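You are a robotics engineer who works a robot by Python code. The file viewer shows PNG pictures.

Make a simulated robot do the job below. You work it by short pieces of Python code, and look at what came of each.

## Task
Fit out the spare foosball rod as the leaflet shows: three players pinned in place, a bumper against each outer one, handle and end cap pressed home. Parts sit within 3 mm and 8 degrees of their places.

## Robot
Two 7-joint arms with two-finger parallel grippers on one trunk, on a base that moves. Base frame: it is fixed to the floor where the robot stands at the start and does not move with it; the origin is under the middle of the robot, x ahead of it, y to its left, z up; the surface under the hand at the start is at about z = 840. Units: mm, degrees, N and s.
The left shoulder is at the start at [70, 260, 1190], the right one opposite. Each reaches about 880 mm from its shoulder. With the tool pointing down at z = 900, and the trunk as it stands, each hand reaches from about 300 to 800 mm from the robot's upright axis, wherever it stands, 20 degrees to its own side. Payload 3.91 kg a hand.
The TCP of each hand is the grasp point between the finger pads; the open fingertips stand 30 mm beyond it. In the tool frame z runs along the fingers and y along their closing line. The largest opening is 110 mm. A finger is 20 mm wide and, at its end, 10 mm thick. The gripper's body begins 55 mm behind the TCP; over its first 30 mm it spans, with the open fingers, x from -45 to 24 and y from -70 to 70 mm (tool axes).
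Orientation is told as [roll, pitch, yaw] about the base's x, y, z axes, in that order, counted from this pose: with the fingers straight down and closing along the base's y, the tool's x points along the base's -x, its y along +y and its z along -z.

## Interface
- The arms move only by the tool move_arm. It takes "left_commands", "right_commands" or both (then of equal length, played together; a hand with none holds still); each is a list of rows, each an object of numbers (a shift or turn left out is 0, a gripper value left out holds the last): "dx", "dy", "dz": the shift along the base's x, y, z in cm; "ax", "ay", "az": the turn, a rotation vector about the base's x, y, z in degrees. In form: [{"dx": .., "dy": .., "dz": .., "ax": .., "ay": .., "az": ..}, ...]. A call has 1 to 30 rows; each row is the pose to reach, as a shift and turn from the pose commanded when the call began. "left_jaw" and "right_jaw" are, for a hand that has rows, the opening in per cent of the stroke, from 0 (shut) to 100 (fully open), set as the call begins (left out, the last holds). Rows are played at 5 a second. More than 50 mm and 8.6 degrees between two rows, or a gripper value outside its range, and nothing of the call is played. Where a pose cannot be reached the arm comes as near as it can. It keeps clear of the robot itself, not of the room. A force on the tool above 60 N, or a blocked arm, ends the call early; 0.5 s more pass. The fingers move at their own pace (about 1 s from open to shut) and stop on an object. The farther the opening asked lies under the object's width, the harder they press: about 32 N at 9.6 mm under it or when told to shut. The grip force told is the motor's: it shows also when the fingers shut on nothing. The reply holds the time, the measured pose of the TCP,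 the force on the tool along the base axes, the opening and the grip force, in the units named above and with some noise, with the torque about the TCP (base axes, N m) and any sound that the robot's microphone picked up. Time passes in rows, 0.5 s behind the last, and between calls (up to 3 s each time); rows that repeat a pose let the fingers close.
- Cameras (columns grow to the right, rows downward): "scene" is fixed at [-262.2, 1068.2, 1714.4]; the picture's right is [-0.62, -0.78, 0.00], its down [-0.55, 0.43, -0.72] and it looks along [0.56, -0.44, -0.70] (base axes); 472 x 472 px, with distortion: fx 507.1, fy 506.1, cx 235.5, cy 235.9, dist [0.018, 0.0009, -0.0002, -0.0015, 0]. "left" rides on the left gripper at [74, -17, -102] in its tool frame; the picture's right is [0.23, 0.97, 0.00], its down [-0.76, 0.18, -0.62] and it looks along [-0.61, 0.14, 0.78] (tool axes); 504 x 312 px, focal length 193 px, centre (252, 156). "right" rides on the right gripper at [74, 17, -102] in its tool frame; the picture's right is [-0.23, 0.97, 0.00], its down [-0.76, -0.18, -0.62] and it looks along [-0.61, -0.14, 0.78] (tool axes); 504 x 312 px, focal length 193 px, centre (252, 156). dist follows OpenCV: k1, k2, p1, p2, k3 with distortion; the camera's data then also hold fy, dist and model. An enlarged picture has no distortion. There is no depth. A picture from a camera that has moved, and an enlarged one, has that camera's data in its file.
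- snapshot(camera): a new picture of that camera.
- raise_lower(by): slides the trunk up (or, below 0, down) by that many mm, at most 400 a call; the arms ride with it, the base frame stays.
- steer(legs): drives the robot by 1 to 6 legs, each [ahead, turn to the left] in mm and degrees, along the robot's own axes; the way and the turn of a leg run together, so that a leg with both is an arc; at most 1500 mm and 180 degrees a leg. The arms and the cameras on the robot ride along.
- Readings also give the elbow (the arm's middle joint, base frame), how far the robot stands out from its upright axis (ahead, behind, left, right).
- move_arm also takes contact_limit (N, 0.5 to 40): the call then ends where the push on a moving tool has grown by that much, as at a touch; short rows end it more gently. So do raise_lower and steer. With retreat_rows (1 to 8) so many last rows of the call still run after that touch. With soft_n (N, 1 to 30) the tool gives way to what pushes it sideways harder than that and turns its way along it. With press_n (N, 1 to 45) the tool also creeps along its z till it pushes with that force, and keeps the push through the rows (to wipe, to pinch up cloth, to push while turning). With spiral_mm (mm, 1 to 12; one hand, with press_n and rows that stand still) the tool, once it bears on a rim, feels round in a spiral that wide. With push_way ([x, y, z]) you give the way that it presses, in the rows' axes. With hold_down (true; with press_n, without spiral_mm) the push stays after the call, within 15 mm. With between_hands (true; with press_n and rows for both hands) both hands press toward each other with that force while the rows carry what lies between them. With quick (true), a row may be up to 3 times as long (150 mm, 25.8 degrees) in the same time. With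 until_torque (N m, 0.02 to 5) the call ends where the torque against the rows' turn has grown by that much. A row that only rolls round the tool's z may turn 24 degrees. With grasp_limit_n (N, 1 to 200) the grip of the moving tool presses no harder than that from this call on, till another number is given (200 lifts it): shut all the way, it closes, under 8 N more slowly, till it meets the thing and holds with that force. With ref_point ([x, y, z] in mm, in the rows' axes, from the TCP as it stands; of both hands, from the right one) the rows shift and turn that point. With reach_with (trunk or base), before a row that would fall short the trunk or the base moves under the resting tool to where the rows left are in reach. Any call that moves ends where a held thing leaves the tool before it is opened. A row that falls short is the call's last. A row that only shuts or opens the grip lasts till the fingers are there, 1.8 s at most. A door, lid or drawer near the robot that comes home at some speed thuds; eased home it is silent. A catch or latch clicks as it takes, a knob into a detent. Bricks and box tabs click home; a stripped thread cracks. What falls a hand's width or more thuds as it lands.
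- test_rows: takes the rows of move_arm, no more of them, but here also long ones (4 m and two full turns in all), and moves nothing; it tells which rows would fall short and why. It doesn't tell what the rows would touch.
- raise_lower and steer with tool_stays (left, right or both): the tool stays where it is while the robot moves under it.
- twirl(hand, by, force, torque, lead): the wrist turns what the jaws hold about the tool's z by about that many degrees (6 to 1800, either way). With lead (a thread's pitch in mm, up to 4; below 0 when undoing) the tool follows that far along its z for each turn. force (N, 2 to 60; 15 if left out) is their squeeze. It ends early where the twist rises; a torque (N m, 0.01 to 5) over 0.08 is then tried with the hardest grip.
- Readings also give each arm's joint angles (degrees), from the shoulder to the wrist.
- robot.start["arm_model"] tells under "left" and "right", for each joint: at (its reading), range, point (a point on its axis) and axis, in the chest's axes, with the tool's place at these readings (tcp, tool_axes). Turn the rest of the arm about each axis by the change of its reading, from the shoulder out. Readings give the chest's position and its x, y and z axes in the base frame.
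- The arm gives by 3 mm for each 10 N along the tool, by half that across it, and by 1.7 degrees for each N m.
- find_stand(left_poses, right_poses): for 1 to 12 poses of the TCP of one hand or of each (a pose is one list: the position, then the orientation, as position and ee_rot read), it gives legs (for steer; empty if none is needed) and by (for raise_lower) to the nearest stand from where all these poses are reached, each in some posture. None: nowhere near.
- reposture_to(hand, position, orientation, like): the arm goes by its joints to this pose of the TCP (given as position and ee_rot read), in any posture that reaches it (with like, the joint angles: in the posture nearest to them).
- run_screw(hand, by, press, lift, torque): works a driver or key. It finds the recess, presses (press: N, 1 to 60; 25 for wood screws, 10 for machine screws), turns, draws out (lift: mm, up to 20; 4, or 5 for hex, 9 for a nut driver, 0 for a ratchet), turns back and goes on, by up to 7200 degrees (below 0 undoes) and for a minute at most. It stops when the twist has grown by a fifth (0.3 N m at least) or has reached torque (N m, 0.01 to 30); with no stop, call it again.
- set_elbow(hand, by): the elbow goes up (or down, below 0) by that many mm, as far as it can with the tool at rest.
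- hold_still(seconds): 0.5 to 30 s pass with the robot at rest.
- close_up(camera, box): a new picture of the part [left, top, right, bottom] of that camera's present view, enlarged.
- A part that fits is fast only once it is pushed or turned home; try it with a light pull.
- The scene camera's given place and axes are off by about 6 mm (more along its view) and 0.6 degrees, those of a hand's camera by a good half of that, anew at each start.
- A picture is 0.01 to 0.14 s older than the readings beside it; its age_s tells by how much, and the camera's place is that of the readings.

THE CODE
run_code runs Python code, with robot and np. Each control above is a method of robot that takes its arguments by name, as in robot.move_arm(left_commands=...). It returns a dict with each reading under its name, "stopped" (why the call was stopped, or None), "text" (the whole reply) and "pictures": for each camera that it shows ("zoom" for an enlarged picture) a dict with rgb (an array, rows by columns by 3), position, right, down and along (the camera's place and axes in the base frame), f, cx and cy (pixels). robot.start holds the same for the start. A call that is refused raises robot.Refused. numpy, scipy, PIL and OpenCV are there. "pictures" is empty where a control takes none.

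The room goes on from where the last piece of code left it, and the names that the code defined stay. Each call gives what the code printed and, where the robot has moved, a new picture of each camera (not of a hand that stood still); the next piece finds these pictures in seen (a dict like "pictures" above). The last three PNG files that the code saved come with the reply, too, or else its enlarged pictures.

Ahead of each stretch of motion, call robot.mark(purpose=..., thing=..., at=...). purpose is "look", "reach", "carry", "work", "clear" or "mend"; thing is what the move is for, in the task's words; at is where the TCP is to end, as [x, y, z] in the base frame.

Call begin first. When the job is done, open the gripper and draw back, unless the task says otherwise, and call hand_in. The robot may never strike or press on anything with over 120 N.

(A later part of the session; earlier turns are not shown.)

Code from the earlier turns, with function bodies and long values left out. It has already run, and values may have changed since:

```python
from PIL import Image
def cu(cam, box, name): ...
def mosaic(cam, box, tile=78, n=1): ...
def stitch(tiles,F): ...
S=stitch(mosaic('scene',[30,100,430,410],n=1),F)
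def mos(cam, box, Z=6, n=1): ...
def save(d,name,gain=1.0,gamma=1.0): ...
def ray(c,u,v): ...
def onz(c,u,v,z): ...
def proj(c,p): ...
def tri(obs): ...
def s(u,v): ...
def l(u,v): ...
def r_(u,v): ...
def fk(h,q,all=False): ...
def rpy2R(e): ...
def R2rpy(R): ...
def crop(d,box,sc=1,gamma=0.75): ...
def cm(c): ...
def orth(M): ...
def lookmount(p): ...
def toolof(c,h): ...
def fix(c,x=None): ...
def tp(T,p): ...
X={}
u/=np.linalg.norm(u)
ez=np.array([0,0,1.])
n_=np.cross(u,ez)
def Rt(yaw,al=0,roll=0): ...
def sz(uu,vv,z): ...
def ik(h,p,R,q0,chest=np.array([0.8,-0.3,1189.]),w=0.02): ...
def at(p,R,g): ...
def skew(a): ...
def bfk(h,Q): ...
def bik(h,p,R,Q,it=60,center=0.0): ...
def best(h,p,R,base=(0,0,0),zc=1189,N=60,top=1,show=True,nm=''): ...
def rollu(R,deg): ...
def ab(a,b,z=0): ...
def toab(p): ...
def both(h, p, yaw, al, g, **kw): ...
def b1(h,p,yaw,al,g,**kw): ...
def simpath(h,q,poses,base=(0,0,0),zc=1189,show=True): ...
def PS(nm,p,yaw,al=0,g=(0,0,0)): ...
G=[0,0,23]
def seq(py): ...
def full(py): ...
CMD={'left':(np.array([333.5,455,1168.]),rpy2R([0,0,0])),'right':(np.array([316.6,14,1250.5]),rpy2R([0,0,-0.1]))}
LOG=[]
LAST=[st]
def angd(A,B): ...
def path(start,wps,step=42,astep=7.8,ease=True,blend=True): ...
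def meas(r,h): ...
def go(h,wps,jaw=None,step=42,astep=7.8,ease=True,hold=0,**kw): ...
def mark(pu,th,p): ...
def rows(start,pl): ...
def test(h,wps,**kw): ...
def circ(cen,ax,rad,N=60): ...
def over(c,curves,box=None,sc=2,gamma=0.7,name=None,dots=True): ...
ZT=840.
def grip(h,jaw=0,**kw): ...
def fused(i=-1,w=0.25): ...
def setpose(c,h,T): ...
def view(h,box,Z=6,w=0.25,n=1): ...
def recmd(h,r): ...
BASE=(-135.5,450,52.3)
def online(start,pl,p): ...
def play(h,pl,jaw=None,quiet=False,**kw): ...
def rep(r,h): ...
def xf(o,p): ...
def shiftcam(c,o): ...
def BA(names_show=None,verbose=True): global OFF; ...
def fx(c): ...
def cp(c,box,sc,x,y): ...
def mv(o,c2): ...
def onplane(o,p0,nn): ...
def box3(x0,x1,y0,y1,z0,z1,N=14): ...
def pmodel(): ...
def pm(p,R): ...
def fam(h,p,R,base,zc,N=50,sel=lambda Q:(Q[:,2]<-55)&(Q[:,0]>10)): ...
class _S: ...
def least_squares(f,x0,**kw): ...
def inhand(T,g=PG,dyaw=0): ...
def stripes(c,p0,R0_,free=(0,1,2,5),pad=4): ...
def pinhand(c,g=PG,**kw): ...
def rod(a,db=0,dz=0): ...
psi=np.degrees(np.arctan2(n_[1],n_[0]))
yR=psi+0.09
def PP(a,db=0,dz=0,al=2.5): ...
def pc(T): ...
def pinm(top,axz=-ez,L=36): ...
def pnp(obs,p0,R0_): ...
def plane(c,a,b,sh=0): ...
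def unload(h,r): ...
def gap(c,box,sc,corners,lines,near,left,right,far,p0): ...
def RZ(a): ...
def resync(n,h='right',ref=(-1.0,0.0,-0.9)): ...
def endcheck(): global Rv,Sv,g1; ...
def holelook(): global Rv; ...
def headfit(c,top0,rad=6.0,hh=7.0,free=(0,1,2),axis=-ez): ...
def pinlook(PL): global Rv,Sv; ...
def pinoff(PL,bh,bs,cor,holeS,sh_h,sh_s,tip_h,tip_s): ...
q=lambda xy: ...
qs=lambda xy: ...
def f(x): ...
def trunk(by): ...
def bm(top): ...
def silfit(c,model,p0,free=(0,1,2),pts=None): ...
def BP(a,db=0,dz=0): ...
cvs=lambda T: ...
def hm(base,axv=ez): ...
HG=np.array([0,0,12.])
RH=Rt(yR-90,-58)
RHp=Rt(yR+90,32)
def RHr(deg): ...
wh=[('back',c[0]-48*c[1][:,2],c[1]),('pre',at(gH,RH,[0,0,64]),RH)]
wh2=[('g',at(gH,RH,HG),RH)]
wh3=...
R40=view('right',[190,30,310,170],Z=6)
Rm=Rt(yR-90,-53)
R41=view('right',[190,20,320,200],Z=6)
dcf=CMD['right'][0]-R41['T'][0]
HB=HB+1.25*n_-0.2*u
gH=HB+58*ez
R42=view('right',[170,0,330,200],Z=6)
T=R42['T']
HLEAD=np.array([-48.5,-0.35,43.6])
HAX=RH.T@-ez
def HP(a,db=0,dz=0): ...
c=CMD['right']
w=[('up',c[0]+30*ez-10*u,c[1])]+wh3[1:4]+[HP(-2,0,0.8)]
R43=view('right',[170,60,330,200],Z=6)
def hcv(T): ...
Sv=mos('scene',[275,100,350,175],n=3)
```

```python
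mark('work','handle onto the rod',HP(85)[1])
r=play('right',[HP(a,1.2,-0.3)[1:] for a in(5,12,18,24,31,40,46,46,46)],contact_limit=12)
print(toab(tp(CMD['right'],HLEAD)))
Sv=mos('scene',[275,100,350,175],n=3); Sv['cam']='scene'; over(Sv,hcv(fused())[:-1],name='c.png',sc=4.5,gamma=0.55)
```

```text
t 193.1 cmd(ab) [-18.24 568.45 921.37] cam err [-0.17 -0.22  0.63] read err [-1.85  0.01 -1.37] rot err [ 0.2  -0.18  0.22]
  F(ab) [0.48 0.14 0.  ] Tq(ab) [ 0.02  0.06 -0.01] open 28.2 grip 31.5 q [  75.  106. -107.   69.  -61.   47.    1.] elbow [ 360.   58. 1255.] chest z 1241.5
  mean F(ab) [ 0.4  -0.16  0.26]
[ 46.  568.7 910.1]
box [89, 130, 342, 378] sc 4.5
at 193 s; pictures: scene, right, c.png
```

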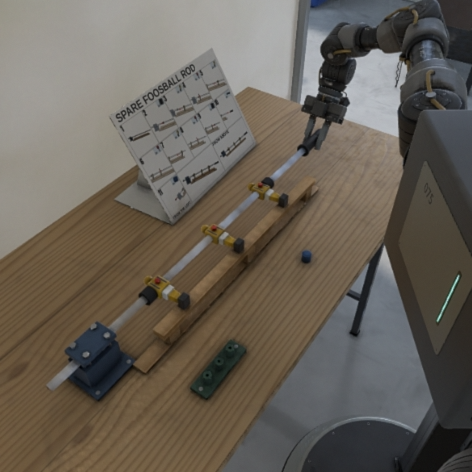

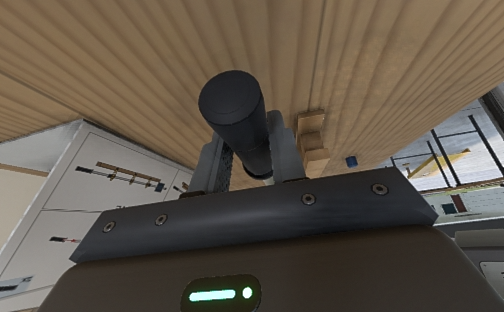

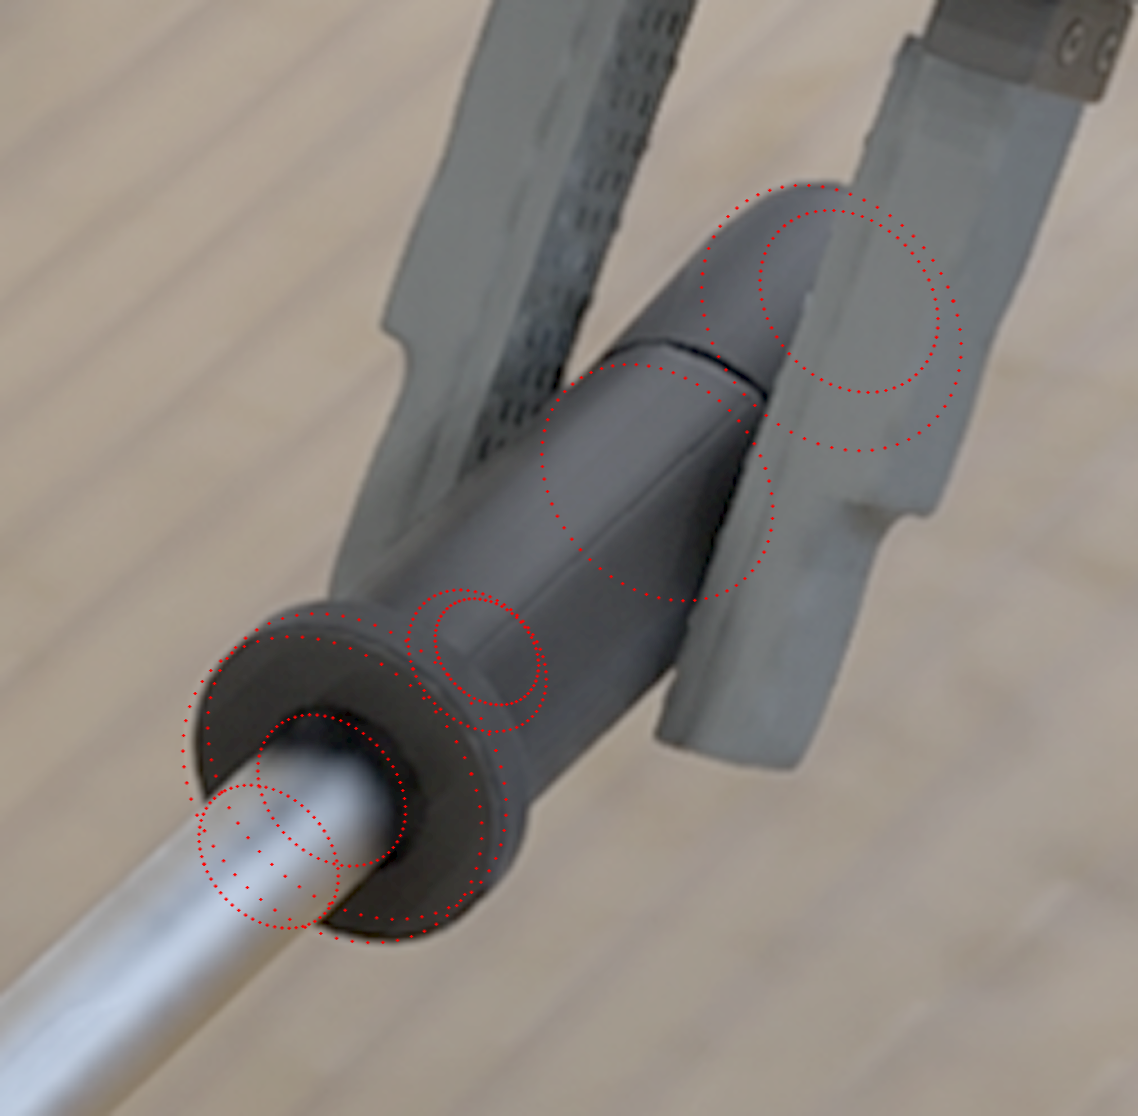

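```python
r=play('right',[HP(a,1.2,-0.3)[1:] for a in(54,62,70,76,82,87,92,97,102)],contact_limit=10)
print(toab(tp(CMD['right'],HLEAD)))
```

```text
t 195.7 cmd(ab) [ 21.99 568.39 921.37] cam err [-0.57 -0.78  0.87] read err [ 0.57 -0.15 -0.87] rot err [-0.04 -0.19  0.06]
  F(ab) [ 2.18 -1.02  2.4 ] Tq(ab) [-0.04 -0.05  0.  ] open 28.2 grip 32.1 q [  81.  109. -107.   80.  -61.   39.    9.] elbow [ 344.   49. 1250.] chest z 1241.5
  > heard: snap
  > stopped in row 8 (right hand): the force on the tool changed by as much as was asked; the commanded pose now lies on the row's line, as far along as the tool got
[ 86.23 568.64 910.1 ]
at 196 s; pictures: scene, right
```

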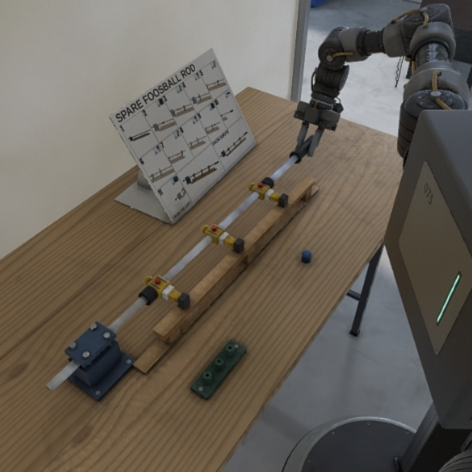

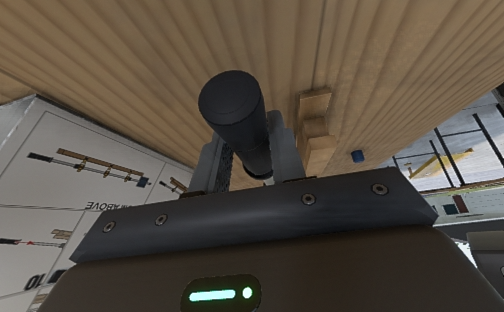

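```python
a0=toab(tp(CMD['right'],HLEAD))[0]
def flange():
    Sv=mos('scene',[265,115,340,190],n=2); return crop(Sv,[100,130,330,330],3,0.55)
i0=flange()
r=play('right',[HP(a0+d,1.2,-0.3)[1:] for d in(3,6,7.5,7.5,7.5)]); i1=flange()
r=play('right',[HP(a0+d,1.2,-0.3)[1:] for d in(2,-2,-2,-2)]); i2=flange()
Image.fromarray(np.hstack([i0,i1,i2])).save('c.png')
```

```text
t 196.7 cmd(ab) [ 29.49 568.38 921.37] cam err [-8.03 -0.87  0.91] read err [-6.9  -0.23 -0.87] rot err [-0.01 -0.26  0.05]
  F(ab) [-16.91   3.51   4.5 ] Tq(ab) [-0.01  0.05  0.16] open 28.2 grip 31.7 q [  81.  109. -106.   80.  -61.   38.    9.] elbow [ 345.   45. 1249.] chest z 1243.0
  mean F(ab) [-16.     2.86   4.98]
t 198.0 cmd(ab) [ 19.99 568.39 921.37] cam err [ 1.43 -0.79  0.87] read err [ 2.57 -0.15 -0.97] rot err [ 0.   -0.19  0.14]
  F(ab) [ 6.87 -1.71  2.3 ] Tq(ab) [-0.01 -0.04 -0.15] open 28.2 grip 31.9 q [  81.  109. -107.   79.  -61.   39.    9.] elbow [ 348.   48. 1248.] chest z 1243.1
  mean F(ab) [ 4.73 -1.77  2.1 ]
at 198 s; pictures: scene
```

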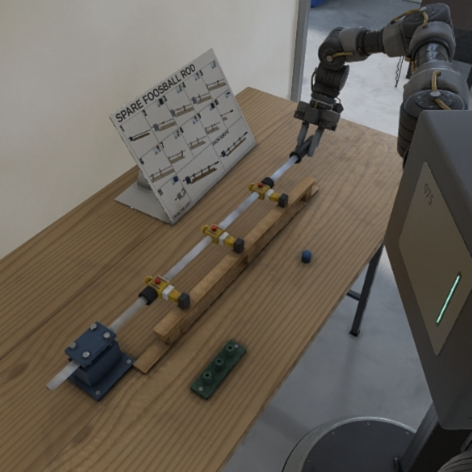

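```python
LE=onz(fx(S),*s(100,1410)[1:],910.2); print('left end',toab(LE))
gC=np.array([X['cap'][0],X['cap'][1],854.])
for zc in(1243,1190):
  for hd in(30,20,10,0,-10):
    b=(BASE[0],BASE[1],hd)
    print(zc,hd,'pick',[(y,fam('left',*PS('',gC,y,45,G)[1:],b,zc)[0]) for y in(-100,-73,-45,-20)],'pick camtop',[(y,fam('left',*PS('',gC,y,-45,G)[1:],b,zc)[0]) for y in(80,107,135)],
      'place',[fam('left',*PS('',rod(a),psi+90,-45,G)[1:],b,zc)[0] for a in(950,905)],'under',[fam('left',*PS('',rod(a),psi-90,40,G)[1:],b,zc)[0] for a in(950,905)])
```

```text
Traceback (most recent call last):
  File "code102", line 2, in <module>
    LE=onz(fx(S),*s(100,1410)[1:],910.2); print('left end',toab(LE))
                  ~^^^^^^^^^^
  File "code5", line 3, in s
    def s(u,v): return (S,(u+.5)*k-.5,(v+.5)*k-.5)
                          ~~~~~~^~
TypeError: can't multiply sequence by non-int of type 'float'
at 198 s; pictures: none, as the robot has not moved
```

```python
def s(a,b): return (S,(a+.5)*2527/2100-.5,(b+.5)*2527/2100-.5)
SL=mos('scene',[30,335,105,410],n=3); SL['cam']='scene'
over(SL,[circ(rod(a),u,rr) for a,rr in((910.5,6),(908.5,8),(880,8))],name='c.png',sc=5)
gC=np.array([X['cap'][0],X['cap'][1],854.])
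for zc in(1243,1190):
  for hd in(30,20,10,0,-10):
    b=(BASE[0],BASE[1],hd)
    print(zc,hd,'pick',[(y,fam('left',*PS('',gC,y,45,G)[1:],b,zc)[0]) for y in(-100,-73,-45,-20)],'camtop',[(y,fam('left',*PS('',gC,y,-45,G)[1:],b,zc)[0]) for y in(80,107,135)],
      'place',[fam('left',*PS('',rod(a),psi+90,-45,G)[1:],b,zc)[0] for a in(950,905)],'under',[fam('left',*PS('',rod(a),psi-90,40,G)[1:],b,zc)[0] for a in(950,905)])
```

```text
box [71, 169, 268, 362] sc 5
1243 30 pick [(-100, 12), (-73, 20), (-45, 20), (-20, 17)] camtop [(80, 12), (107, 20), (135, 20)] place [8, 12] under [4, 14]
1243 20 pick [(-100, 25), (-73, 31), (-45, 29), (-20, 24)] camtop [(80, 25), (107, 31), (135, 28)] place [12, 17] under [15, 27]
1243 10 pick [(-100, 38), (-73, 33), (-45, 26), (-20, 26)] camtop [(80, 38), (107, 33), (135, 26)] place [11, 16] under [22, 28]
1243 0 pick [(-100, 36), (-73, 25), (-45, 19), (-20, 20)] camtop [(80, 36), (107, 25), (135, 18)] place [6, 10] under [21, 26]
1243 -10 pick [(-100, 28), (-73, 17), (-45, 11), (-20, 14)] camtop [(80, 27), (107, 16), (135, 11)] place [5, 18] under [45, 47]
1190 30 pick [(-100, 13), (-73, 20), (-45, 18), (-20, 14)] camtop [(80, 13), (107, 20), (135, 18)] place [10, 12] under [6, 14]
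1190 20 pick [(-100, 26), (-73, 30), (-45, 25), (-20, 21)] camtop [(80, 26), (107, 30), (135, 25)] place [14, 17] under [14, 24]
1190 10 pick [(-100, 38), (-73, 27), (-45, 20), (-20, 19)] camtop [(80, 38), (107, 27), (135, 20)] place [7, 14] under [17, 24]
1190 0 pick [(-100, 31), (-73, 19), (-45, 12), (-20, 13)] camtop [(80, 31), (107, 18), (135, 12)] place [1, 4] under [9, 14]
1190 -10 pick [(-100, 22), (-73, 10), (-45, 4), (-20, 7)] camtop [(80, 22), (107, 10), (135, 4)] place [20, 27] under [43, 42]
at 198 s; pictures: c.png
```

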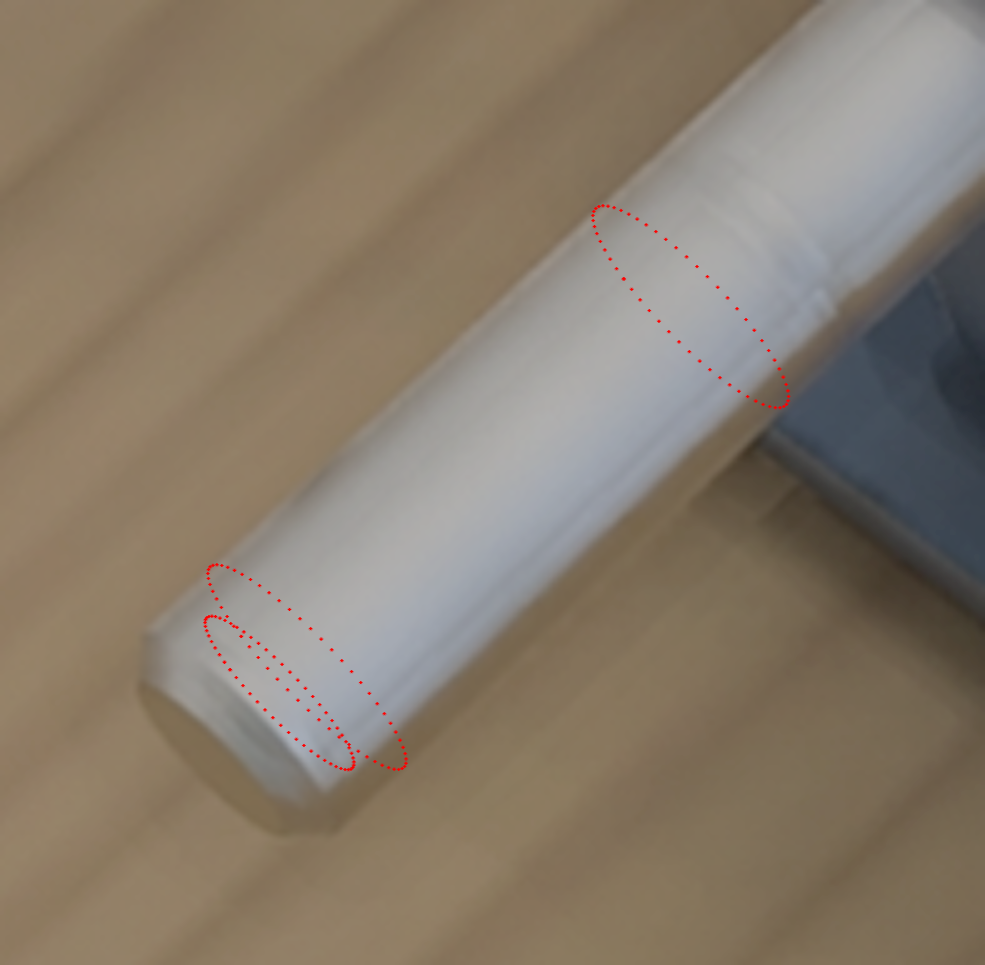

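```python
for hd in(20,12):
    b=(BASE[0],BASE[1],hd); print(hd)
    w=[PS('v',ab(620,400,1080),-40,15,G),PS('pre',gC,-73.4,45,[0,0,68]),PS('g',gC,-73.4,45,G),PS('up',gC+80*ez,-73.4,45,G),PS('v',ab(620,480,1020),-140,5,G),PS('v',ab(880,550,1000),-225,-30,G),PS('pre',rod(945),psi+90,-45,G),PS('in',rod(905),psi+90,-45,G)]
    simpath('left',r['left_joint angles'],w,base=b,zc=1243)
    for p in w[1:3]+w[-2:]: print('  best',fam('left',*p[1:],b,1243))
```

```text
20
v          [-55. 147.  70. 136. -56.   9. 138.] min margin 0 err 23.0 elbow [  41.  984. 1426.]
pre        [-66. 147.  49. 127.   0. -26.  87.] min margin 0 err 309.7 elbow [  69.  999. 1359.]
g          [-66. 147.  48. 127.   4. -31.  85.] min margin 0 err 370.8 elbow [  69. 1000. 1358.]
up         [-66. 147.  56. 127.  -8. -25.  96.] min margin 0 err 335.4 elbow [  69.  997. 1362.]
v          [-66. 147.  71. 107. -70.  20.  18.] min margin 0 err 252.4 elbow [  69.  994. 1369.]
v          [ -57.  128.   33.   95.  -28.   29. -106.] min margin 0 err 65.7 elbow [ -51. 1065. 1355.]
pre        [ -66.  133.   27.   57.    4.   70. -124.] min margin 0 err 174.8 elbow [ -10. 1057. 1327.]
in         [ -66.  135.   23.   64.   12.   64. -117.] min margin 0 err 162.4 elbow [   2. 1051. 1330.]
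  best (35, array([ 62.1 ,  12.76, -85.59, 108.84, -48.39, -20.49,  72.82]))
  best (31, array([ 58.68,   8.17, -87.22, 101.47, -45.26, -21.44,  67.47]))
  best (13, array([  71.11,   39.3 , -132.35,   15.8 ,   61.35,   93.64,  -71.06]))
  best (17, array([  91.14,   44.23, -129.55,   52.69,  -37.6 ,   66.1 , -153.15]))
12
v          [-42. 147.  53. 143. -46.   6. 143.] min margin 0 err 0.7 elbow [  72.  949. 1475.]
pre        [-66. 147.  44. 129.   4. -29.  86.] min margin 0 err 262.6 elbow [ 143.  967. 1357.]
g          [-66. 147.  43. 128.   8. -33.  85.] min margin 0 err 325.5 elbow [ 143.  967. 1356.]
up         [-66. 147.  52. 129.  -6. -28.  97.] min margin 0 err 286.3 elbow [ 143.  965. 1360.]
v          [-66. 147.  67. 114. -69.  19.  23.] min margin 0 err 195.2 elbow [ 143.  961. 1368.]
v          [ -46.  114.   26.  101.  -36.   25. -110.] min margin 0 err 0.7 elbow [ -56. 1080. 1339.]
pre        [ -66.  122.   22.   62.    2.   69. -129.] min margin 0 err 116.3 elbow [  14. 1069. 1303.]
in         [ -66.  125.   16.   68.   11.   62. -120.] min margin 0 err 101.6 elbow [  27. 1062. 1307.]
  best (28, array([ 54.82,  20.46, -76.  , 115.78, -54.47, -26.67,  74.63]))
  best (35, array([ 53.77,  16.33, -80.85, 108.52, -47.83, -27.36,  69.1 ]))
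  best (12, array([  93.1 ,   56.7 , -134.61,   52.47,  -39.54,   69.57, -159.6 ]))
  best (17, array([  93.98,   58.84, -129.45,   62.38,  -39.72,   60.79, -154.95]))
at 198 s; pictures: none, as the robot has not moved
```

```python
c=CMD['right']; park=('park',ab(-30,470,1060),Rt(psi+110,10))
wp=[('back',c[0]+2*u-60*c[1][:,2],c[1]),park]
test('right',wp)
mark('clear','handle',park[1])
r=play('right',[(c[0]+1.5*u,c[1])]*2,jaw=50,quiet=True)
r=go('right',wp)
Sall=mos('scene',[130,120,340,320],Z=4); save(Sall,'c.png',gamma=0.7)
Rc=Rt(psi-90,45)
mark('reach','end cap',at(gC,Rc,G))
r=robot.steer(legs=[[0,-35.5]]); LAST[0]=r; print(r['text'])
```

```text
7 rows: every row is in reach
t 200.9 cmd(ab) [ -30.  470. 1060.] cam err [-0.65 -0.53 -0.76] read err [-2.47  0.02 -0.8 ] rot err [-0.09 -0.25 -0.03]
  F(ab) [-0.19 -0.06  0.2 ] Tq(ab) [-0.    0.01  0.  ] open 49.9 grip 0.0 q [ 52. 130. -74. 105. -70.  29.  -3.] elbow [ 254.   27. 1386.] chest z 1242.4
t: 203.1
left_position: [49.1, 983.8, 1217.7]
left_ee_rot: [0.1, 0.0, 17.4]
left_ft_force: [-1.4, -0.5, 1.0]
left_ft_torque: [-0.02, 0.02, 0.01]
left_opening: 110.0
left_grasp_force: 0.0
left_joint angles: [1.7, 133.6, 11.5, 126.2, -69.2, 41.2, 138.0]
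left_elbow: [-204.4, 983.8, 1507.0]
right_position: [153.3, -174.2, 1057.6]
right_ee_rot: [0.0, -9.6, 91.7]
right_ft_force: [-0.9, -0.2, -0.5]
right_ft_torque: [-0.01, 0.0, 0.03]
right_opening: 49.9
right_grasp_force: 0.1
right_joint angles: [51.8, 130.4, -74.1, 104.9, -70.0, 28.8, -3.1]
right_elbow: [-59.7, -118.9, 1384.8]
trunk travel left (down, up): [-752.0, 188.0]
robot x, y, heading: [-131.9, 452.4, 17.3]
stands out: [387.0, 284.0, 613.0, 792.0]
chest position: [-134.0, 450.7, 1242.4]
chest axes: [[0.9549, 0.297, 0.0], [-0.297, 0.9549, -0.0003], [-0.0001, 0.0002, 1.0]]
at 203 s; pictures: scene, right, left, c.png
```

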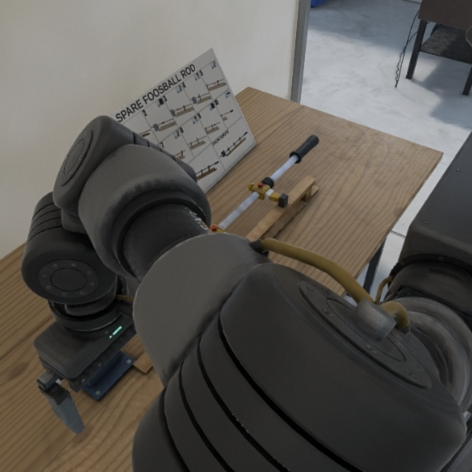

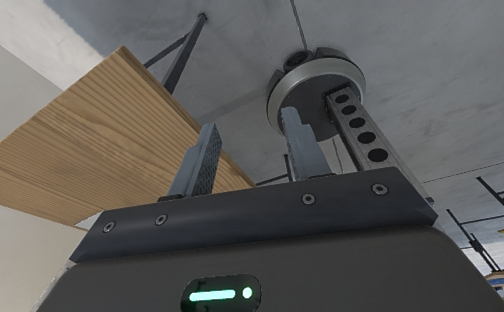

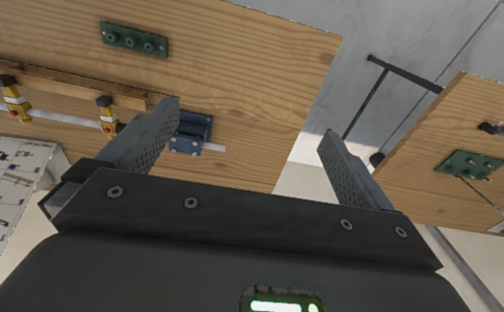

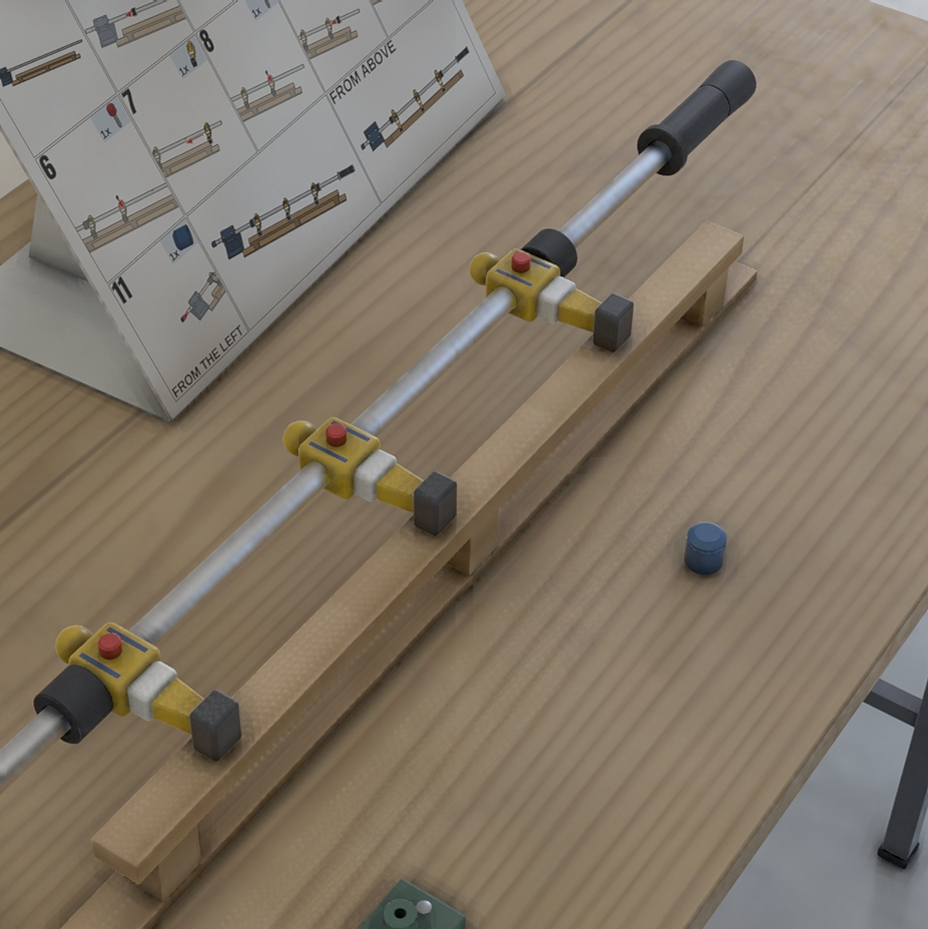

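```python
BASE=(-133.5,451,17.3)
p,R_,m,T=recmd('left',r); CMD['left']=(p+ab(1.0,0,0.9),R_); print(m[0],T[0])
LOG.append(('left',CMD['left'],m,T))
L2=view('left',[85,10,245,165],Z=6); 
over(L2,[X['bolt'],X['scr'],circ(rod(915.5),u,6),circ(rod(913.5),u,8),rod(635.45,0,19.5)],box=[0,0,984,900],name='a.png',sc=1.6)
print('other table',toab(onz(fix(dict(seen['left'],cam='left')),462,71,840)),toab(onz(fix(dict(seen['left'],cam='left')),375,178,840)),'this',toab(onz(fix(dict(seen['left'],cam='left')),341,36,840)))
pre=PS('',gC+55*ez,psi-90,45,[0,0,68])
mg,qT=fam('left',pre[1],pre[2],BASE,1243); print(mg,qT)
Rb_=RZ(BASE[2]); cc_=np.array([BASE[0],BASE[1],1243])
for s_ in np.linspace(0,1,7):
    t,Rr,Ps,As=bfk('left',(np.array(r['left_joint angles'])*(1-s_)+qT*s_)[None]); print(toab(Rb_@t[0]+cc_).round(),toab(Rb_@Ps[0,3]+cc_).round(),toab(Rb_@Rr[0][:,2]))
```

```text
[  49.1  983.8 1217.7] [  48.45  985.48 1218.99]
box [0, 0, 984, 900] sc 1.6
other table [1417.32  262.5   840.  ] [1437.89  619.01  840.  ] this [1106.89  265.96  840.  ]
27 [ 65.8   14.45 -79.32 116.59 -56.56 -21.38  84.21]
[ 929.  328. 1220.] [1001.   87. 1509.] [ 0.  0. -1.]
[ 957.  341. 1138.] [1078.   61. 1397.] [-0.24  0.15 -0.96]
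[ 920.  375. 1045.] [1109.   84. 1269.] [-0.45  0.22 -0.87]
[817. 419. 975.] [1091.  152. 1157.] [-0.61  0.22 -0.76]
[670. 447. 944.] [1026.  247. 1086.] [-0.71  0.15 -0.69]
[514. 436. 947.] [ 925.  342. 1067.] [-0.74  0.06 -0.67]
[383. 384. 957.] [ 800.  410. 1095.] [-0.71 -0.   -0.71]
at 203 s; pictures: a.png
```

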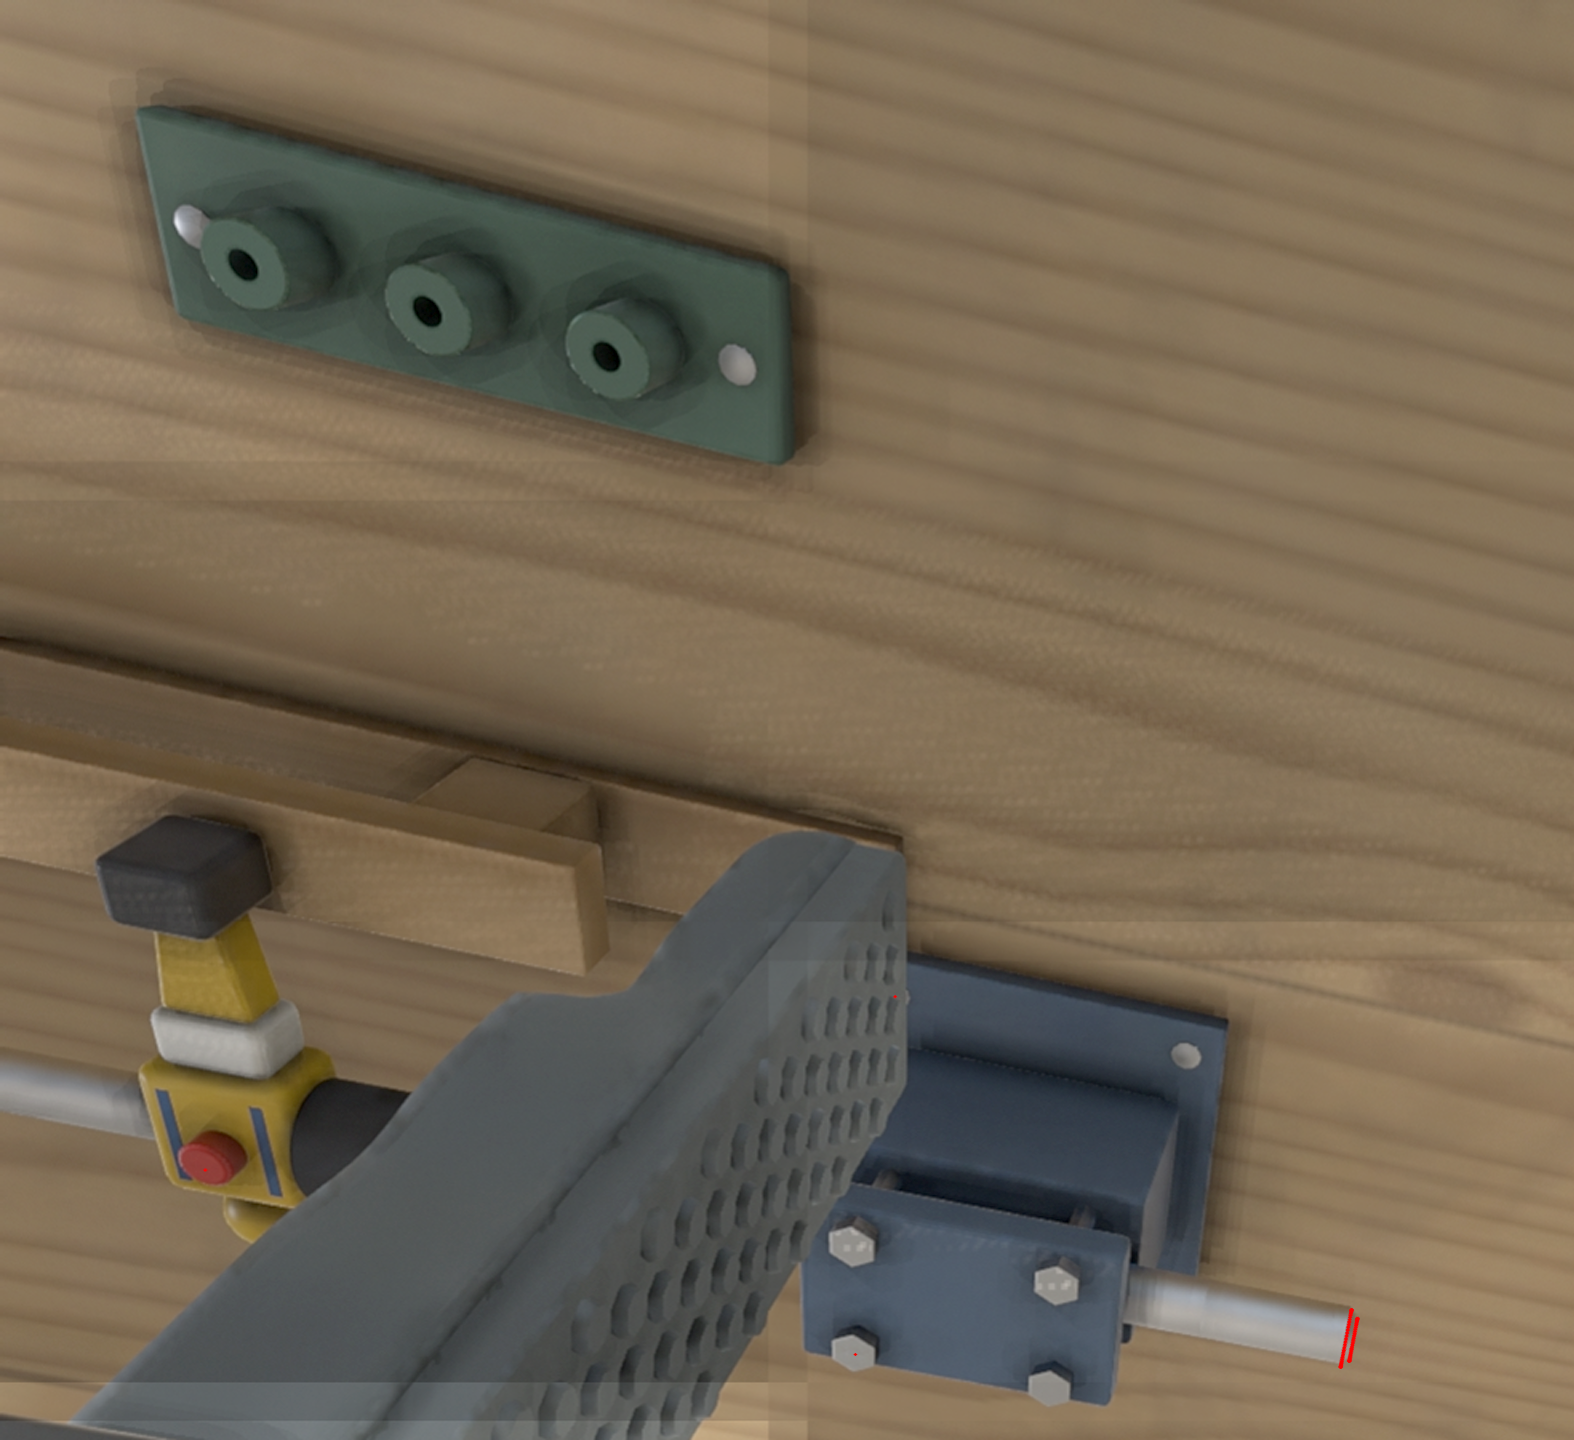

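```python
pv=ab(430,375,1045); Rv_=Rt(psi-90,40)
mg,qT=fam('left',pv,Rv_,BASE,1243); print(mg,qT)
zs=[]
for s_ in np.linspace(0,1,9):
    t,Rr,Ps,As=bfk('left',(np.array(r['left_joint angles'])*(1-s_)+qT*s_)[None]); zs.append((Rb_@t[0]+cc_)[2]); print(toab(Rb_@t[0]+cc_).round(),toab(Rb_@Ps[0,3]+cc_).round())
if min(zs)>1005 and mg>8:
    r=robot.reposture_to(hand='left',position=[float(v) for v in pv],orientation=[float(v) for v in R2rpy(Rv_)],like=[float(v) for v in qT])
    CMD['left']=(pv,Rv_); r['T']=toolof(robot.snapshot(camera='left')['pictures']['left'],'left'); LOG.append(('left',CMD['left'],meas(r,'left'),r['T'])); rep(r,'left')
```

```text
15 [ 80.02  17.2  -74.16 128.01 -67.5  -11.71 104.75]
[ 929.  328. 1220.] [1001.   87. 1509.]
[ 951.  328. 1169.] [1061.   57. 1430.]
[ 938.  343. 1110.] [1099.   59. 1338.]
[ 887.  372. 1059.] [1110.   94. 1249.]
[ 807.  406. 1027.] [1094.  156. 1177.]
[ 708.  429. 1019.] [1054.  235. 1133.]
[ 603.  432. 1026.] [ 991.  317. 1122.]
[ 507.  412. 1039.] [ 911.  387. 1143.]
[ 430.  375. 1045.] [ 819.  433. 1187.]
Traceback (most recent call last):
  File "code107", line 8, in <module>
    r=robot.reposture_to(hand='left',position=[float(v) for v in pv],orientation=[float(v) for v in R2rpy(Rv_)],like=[float(v) for v in qT])
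Refused: it found no way there; nothing moved
at 203 s; pictures: scene
```

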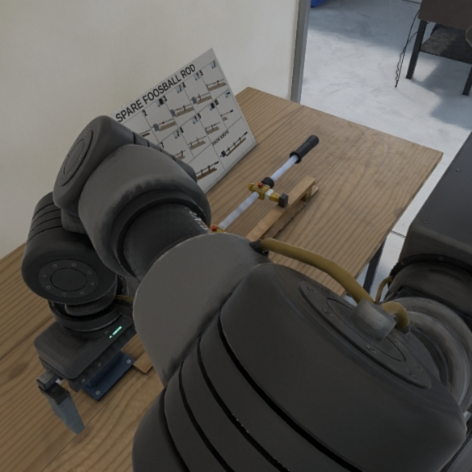

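```python
q0=np.array(LAST[0]['left_joint angles']); wl=[]
for s_ in np.linspace(0,1,7)[1:]:
    t,Rr,Ps,As=bfk('left',(q0*(1-s_)+qT*s_)[None]); wl.append(('v',Rb_@t[0]+cc_,orth(Rb_@Rr[0])))
wpre=[PS('pre',gC,psi-90,45,[0,0,68]),PS('g',gC,psi-90,45,G)]
wrest=[PS('up',gC+80*ez,-73.4,45,G),PS('v',ab(620,480,1020),-140,5,G),PS('v',ab(880,550,1000),-225,-30,G),PS('pre',rod(945),psi+90,-45,G),PS('in',rod(905),psi+90,-45,G)]
test('left',wl+wpre,step=50,astep=9)
test('left',wl[:4]+wpre,step=50,astep=9)
test('left',[PS('v',ab(620,400,1040),-50,30)]+wpre,step=50,astep=9)
test('left',wl[:4]+wpre+wrest,step=110,astep=20)
```

```text
20 rows: every row is in reach
17 rows: every row is in reach
16 rows: left hand would fall short: row 6, 7, 10, 11, 12, 13, 14, 15, 16 (row 6: joint 2, 4 at its end (1 is at the shoulder); short by 22.0 mm and 4.0 degrees; another posture of the arm reaches the last pose; with reach_with the robot looks for a place from which the rows are in reach)
19 rows: left hand would fall short: row 6, 7, 8, 9, 10, 11, 12, 13, 14, 18, 19 (row 6: joint 1, 2 at its end (1 is at the shoulder); short by 89.0 mm and 14.0 degrees; another posture of the arm reaches the last pose; with reach_with the robot looks for a place from which the rows are in reach)
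at 203 s; pictures: scene
```

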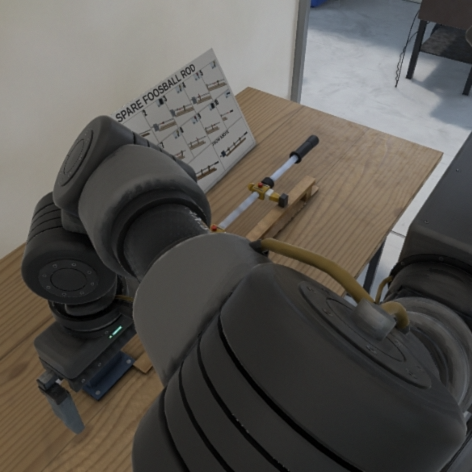

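```python
gC=np.array([X['cap'][0],X['cap'][1],ZT+15.5])
w=wl[:4]+[PS('pre',gC,psi-90,45,[0,0,66])]
pl=path(CMD['left'],w); t_=robot.test_rows(left_commands=rows(CMD['left'],pl))['text']; print(len(pl),t_)
if 'every row' in t_:
    r=play('left',pl,jaw=42)
    resync(2,h='left')
    L3=view('left',[200,60,310,160],Z=6,n=2)
    def capm(base,axv=ez): return [circ(base+z*axv,axv,rr) for z,rr in((0,11),(15,11),(19,11),(22,7.5))]
    CB=np.array([X['cap'][0],X['cap'][1],840.6])
    over(L3,capm(CB),name='a.png',sc=4)
```

```text
19 left hand would fall short: row 14, 15, 16, 17, 18, 19 (row 14: joint 1, 2 at its end (1 is at the shoulder); short by 42.0 mm and 6.0 degrees; another posture of the arm reaches the last pose; with reach_with the robot looks for a place from which the rows are in reach)
at 203 s; pictures: scene
```

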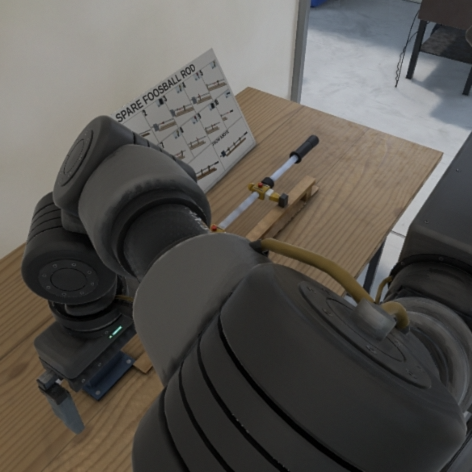

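```python
for s_ in(0.7,0.6,0.5):
    qq=q0*(1-s_)+qT*s_; t,Rr,Ps,As=bfk('left',qq[None]); pv=Rb_@t[0]+cc_; Rv_=orth(Rb_@Rr[0])
    try:
        r=robot.reposture_to(hand='left',position=[float(v) for v in pv],orientation=[float(v) for v in R2rpy(Rv_)],like=[float(v) for v in qq])
    except robot.Refused as ex:
        print(s_,ex); continue
    CMD['left']=(pv,Rv_); r['T']=toolof(robot.snapshot(camera='left')['pictures']['left'],'left'); LOG.append(('left',CMD['left'],meas(r,'left'),r['T'])); rep(r,'left'); LAST[0]=r
    w=[PS('pre',gC,psi-90,45,[0,0,66])]
    test('left',w); test('left',w+wpre[1:]+wrest,step=70,astep=14)
    break
```

```text
t 206.4 cmd(ab) [ 644.7   433.88 1022.01] cam err [0.56 1.14 0.86] read err [-0.37 -0.17  1.19] rot err [-0.02  0.25  0.17]
  F(ab) [-0.4  0.3  0.6] Tq(ab) [-0.02  0.01 -0.03] open 110.0 grip 0.0 q [ 57.  52. -48. 128. -69.   4. 115.] elbow [ -17. 1055. 1122.] chest z 1241.8
8 rows: every row is in reach
22 rows: every row is in reach
at 206 s; pictures: scene, left
```

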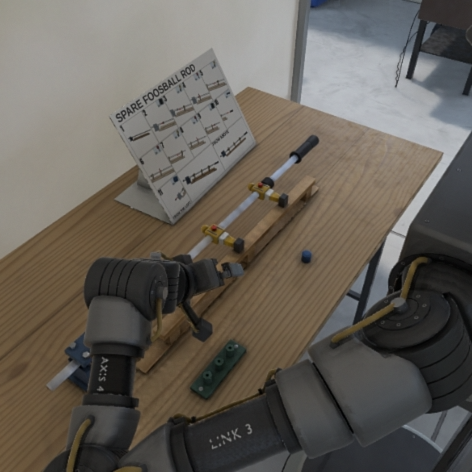

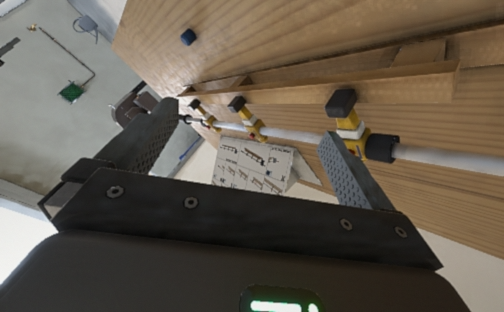

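```python
r=go('left',w,jaw=42,step=36,hold=1)
resync(1,h='left')
L3=view('left',[200,60,310,160],Z=6,n=2)
def capm(base,axv=ez): return [circ(base+z*axv,axv,rr) for z,rr in((0,11),(15,11),(19,11),(22,7.5))]
CB=np.array([X['cap'][0],X['cap'][1],840.6])
over(L3,capm(CB),name='a.png',sc=4)
```

```text
t 209.0 cmd(ab) [381.78 384.26 902.17] cam err [1.01 1.57 0.33] read err [ 0.13  0.73 -1.07] rot err [-0.    0.05 -0.01]
  F(ab) [-0.3 -0.4 -0.3] Tq(ab) [-0.02  0.02 -0.01] open 41.8 grip 0.2 q [ 50.  13. -68. 110. -63. -26.  70.] elbow [ 121.  863. 1011.] chest z 1240.8
resync [1.57 1.15 0.53]
box [196, 113, 438, 383] sc 4
at 209 s; pictures: scene, left, a.png
```

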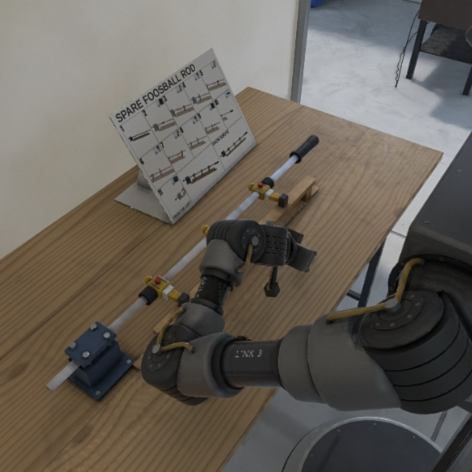

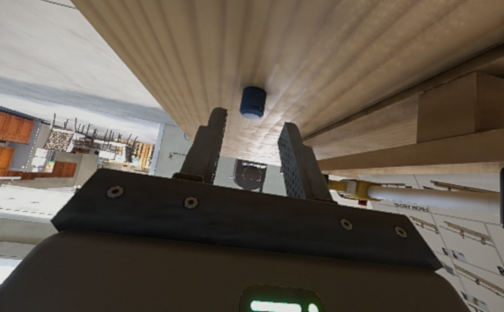

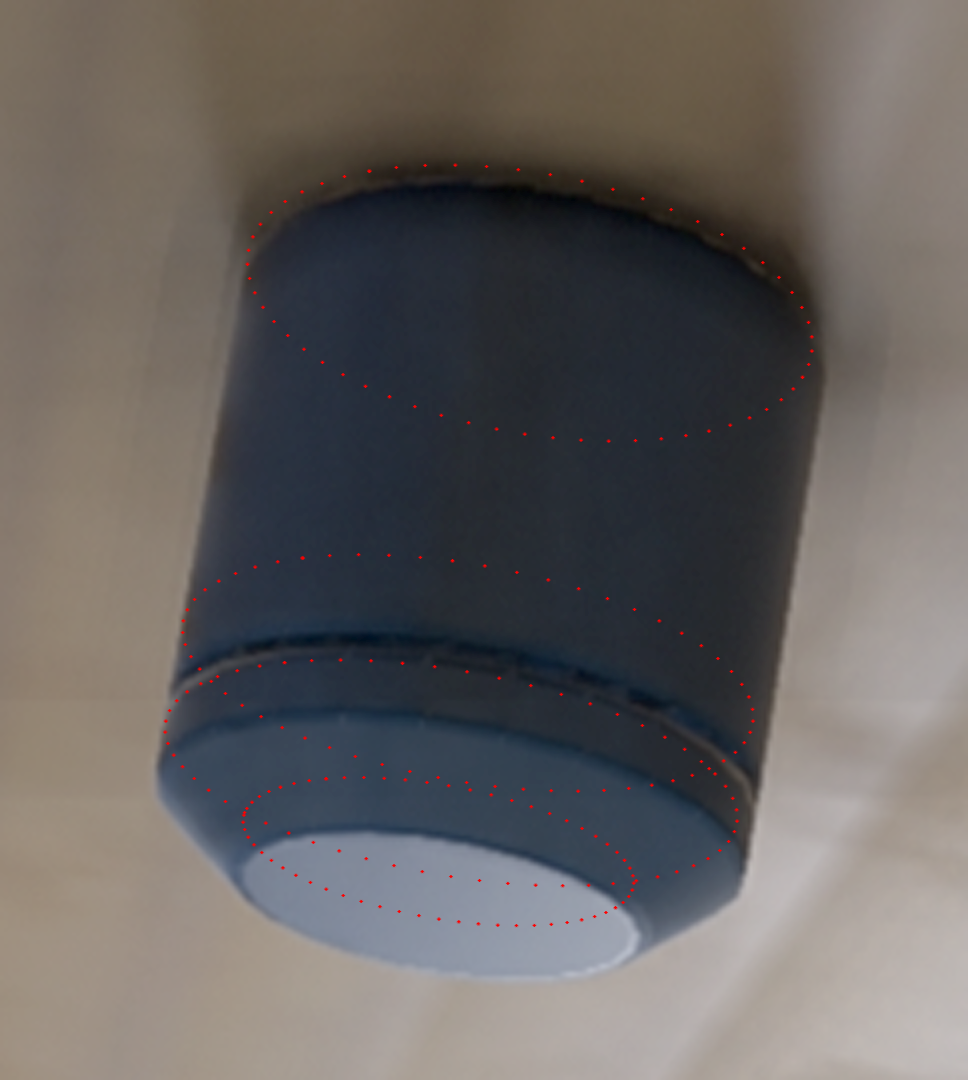

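```python
dcf=CMD['left'][0]-L3['T'][0]; CB=CB+0.35*n_+0.6*ez
def capm(base,axv=ez): return [circ(base+z*axv,axv,rr) for z,rr in((0,11.3),(17.6,11.3),(20.3,11.3),(23.4,7.6))]
r=go('left',[PS('g',CB+dcf+15*ez,psi-90,45,[0,0,24])],step=16,quiet=True)
r=grip('left')
L4=view('left',[200,80,310,160],Z=6,n=2); T=L4['T']; print(T[1].T@(CB-T[0]))
over(L4,capm(CB),name='a.png',sc=3.5)
```

```text
t 211.0 cmd(ab) [352.59 384.61 873.62] cam err [-1.31 -0.4  -0.94] read err [-1.65 -0.72 -0.62] rot err [0.07 0.16 0.09]
  F(ab) [ 0.54 -0.78  0.9 ] Tq(ab) [-0.   -0.02  0.01] open 22.1 grip 31.9 q [ 48.   9. -70. 103. -59. -28.  63.] elbow [123. 831. 991.] chest z 1240.8
  mean F(ab) [-0.16 -0.07  0.59]
[10.77  0.29 34.49]
box [186, 111, 473, 425] sc 3.5
at 211 s; pictures: scene, left, a.png
```

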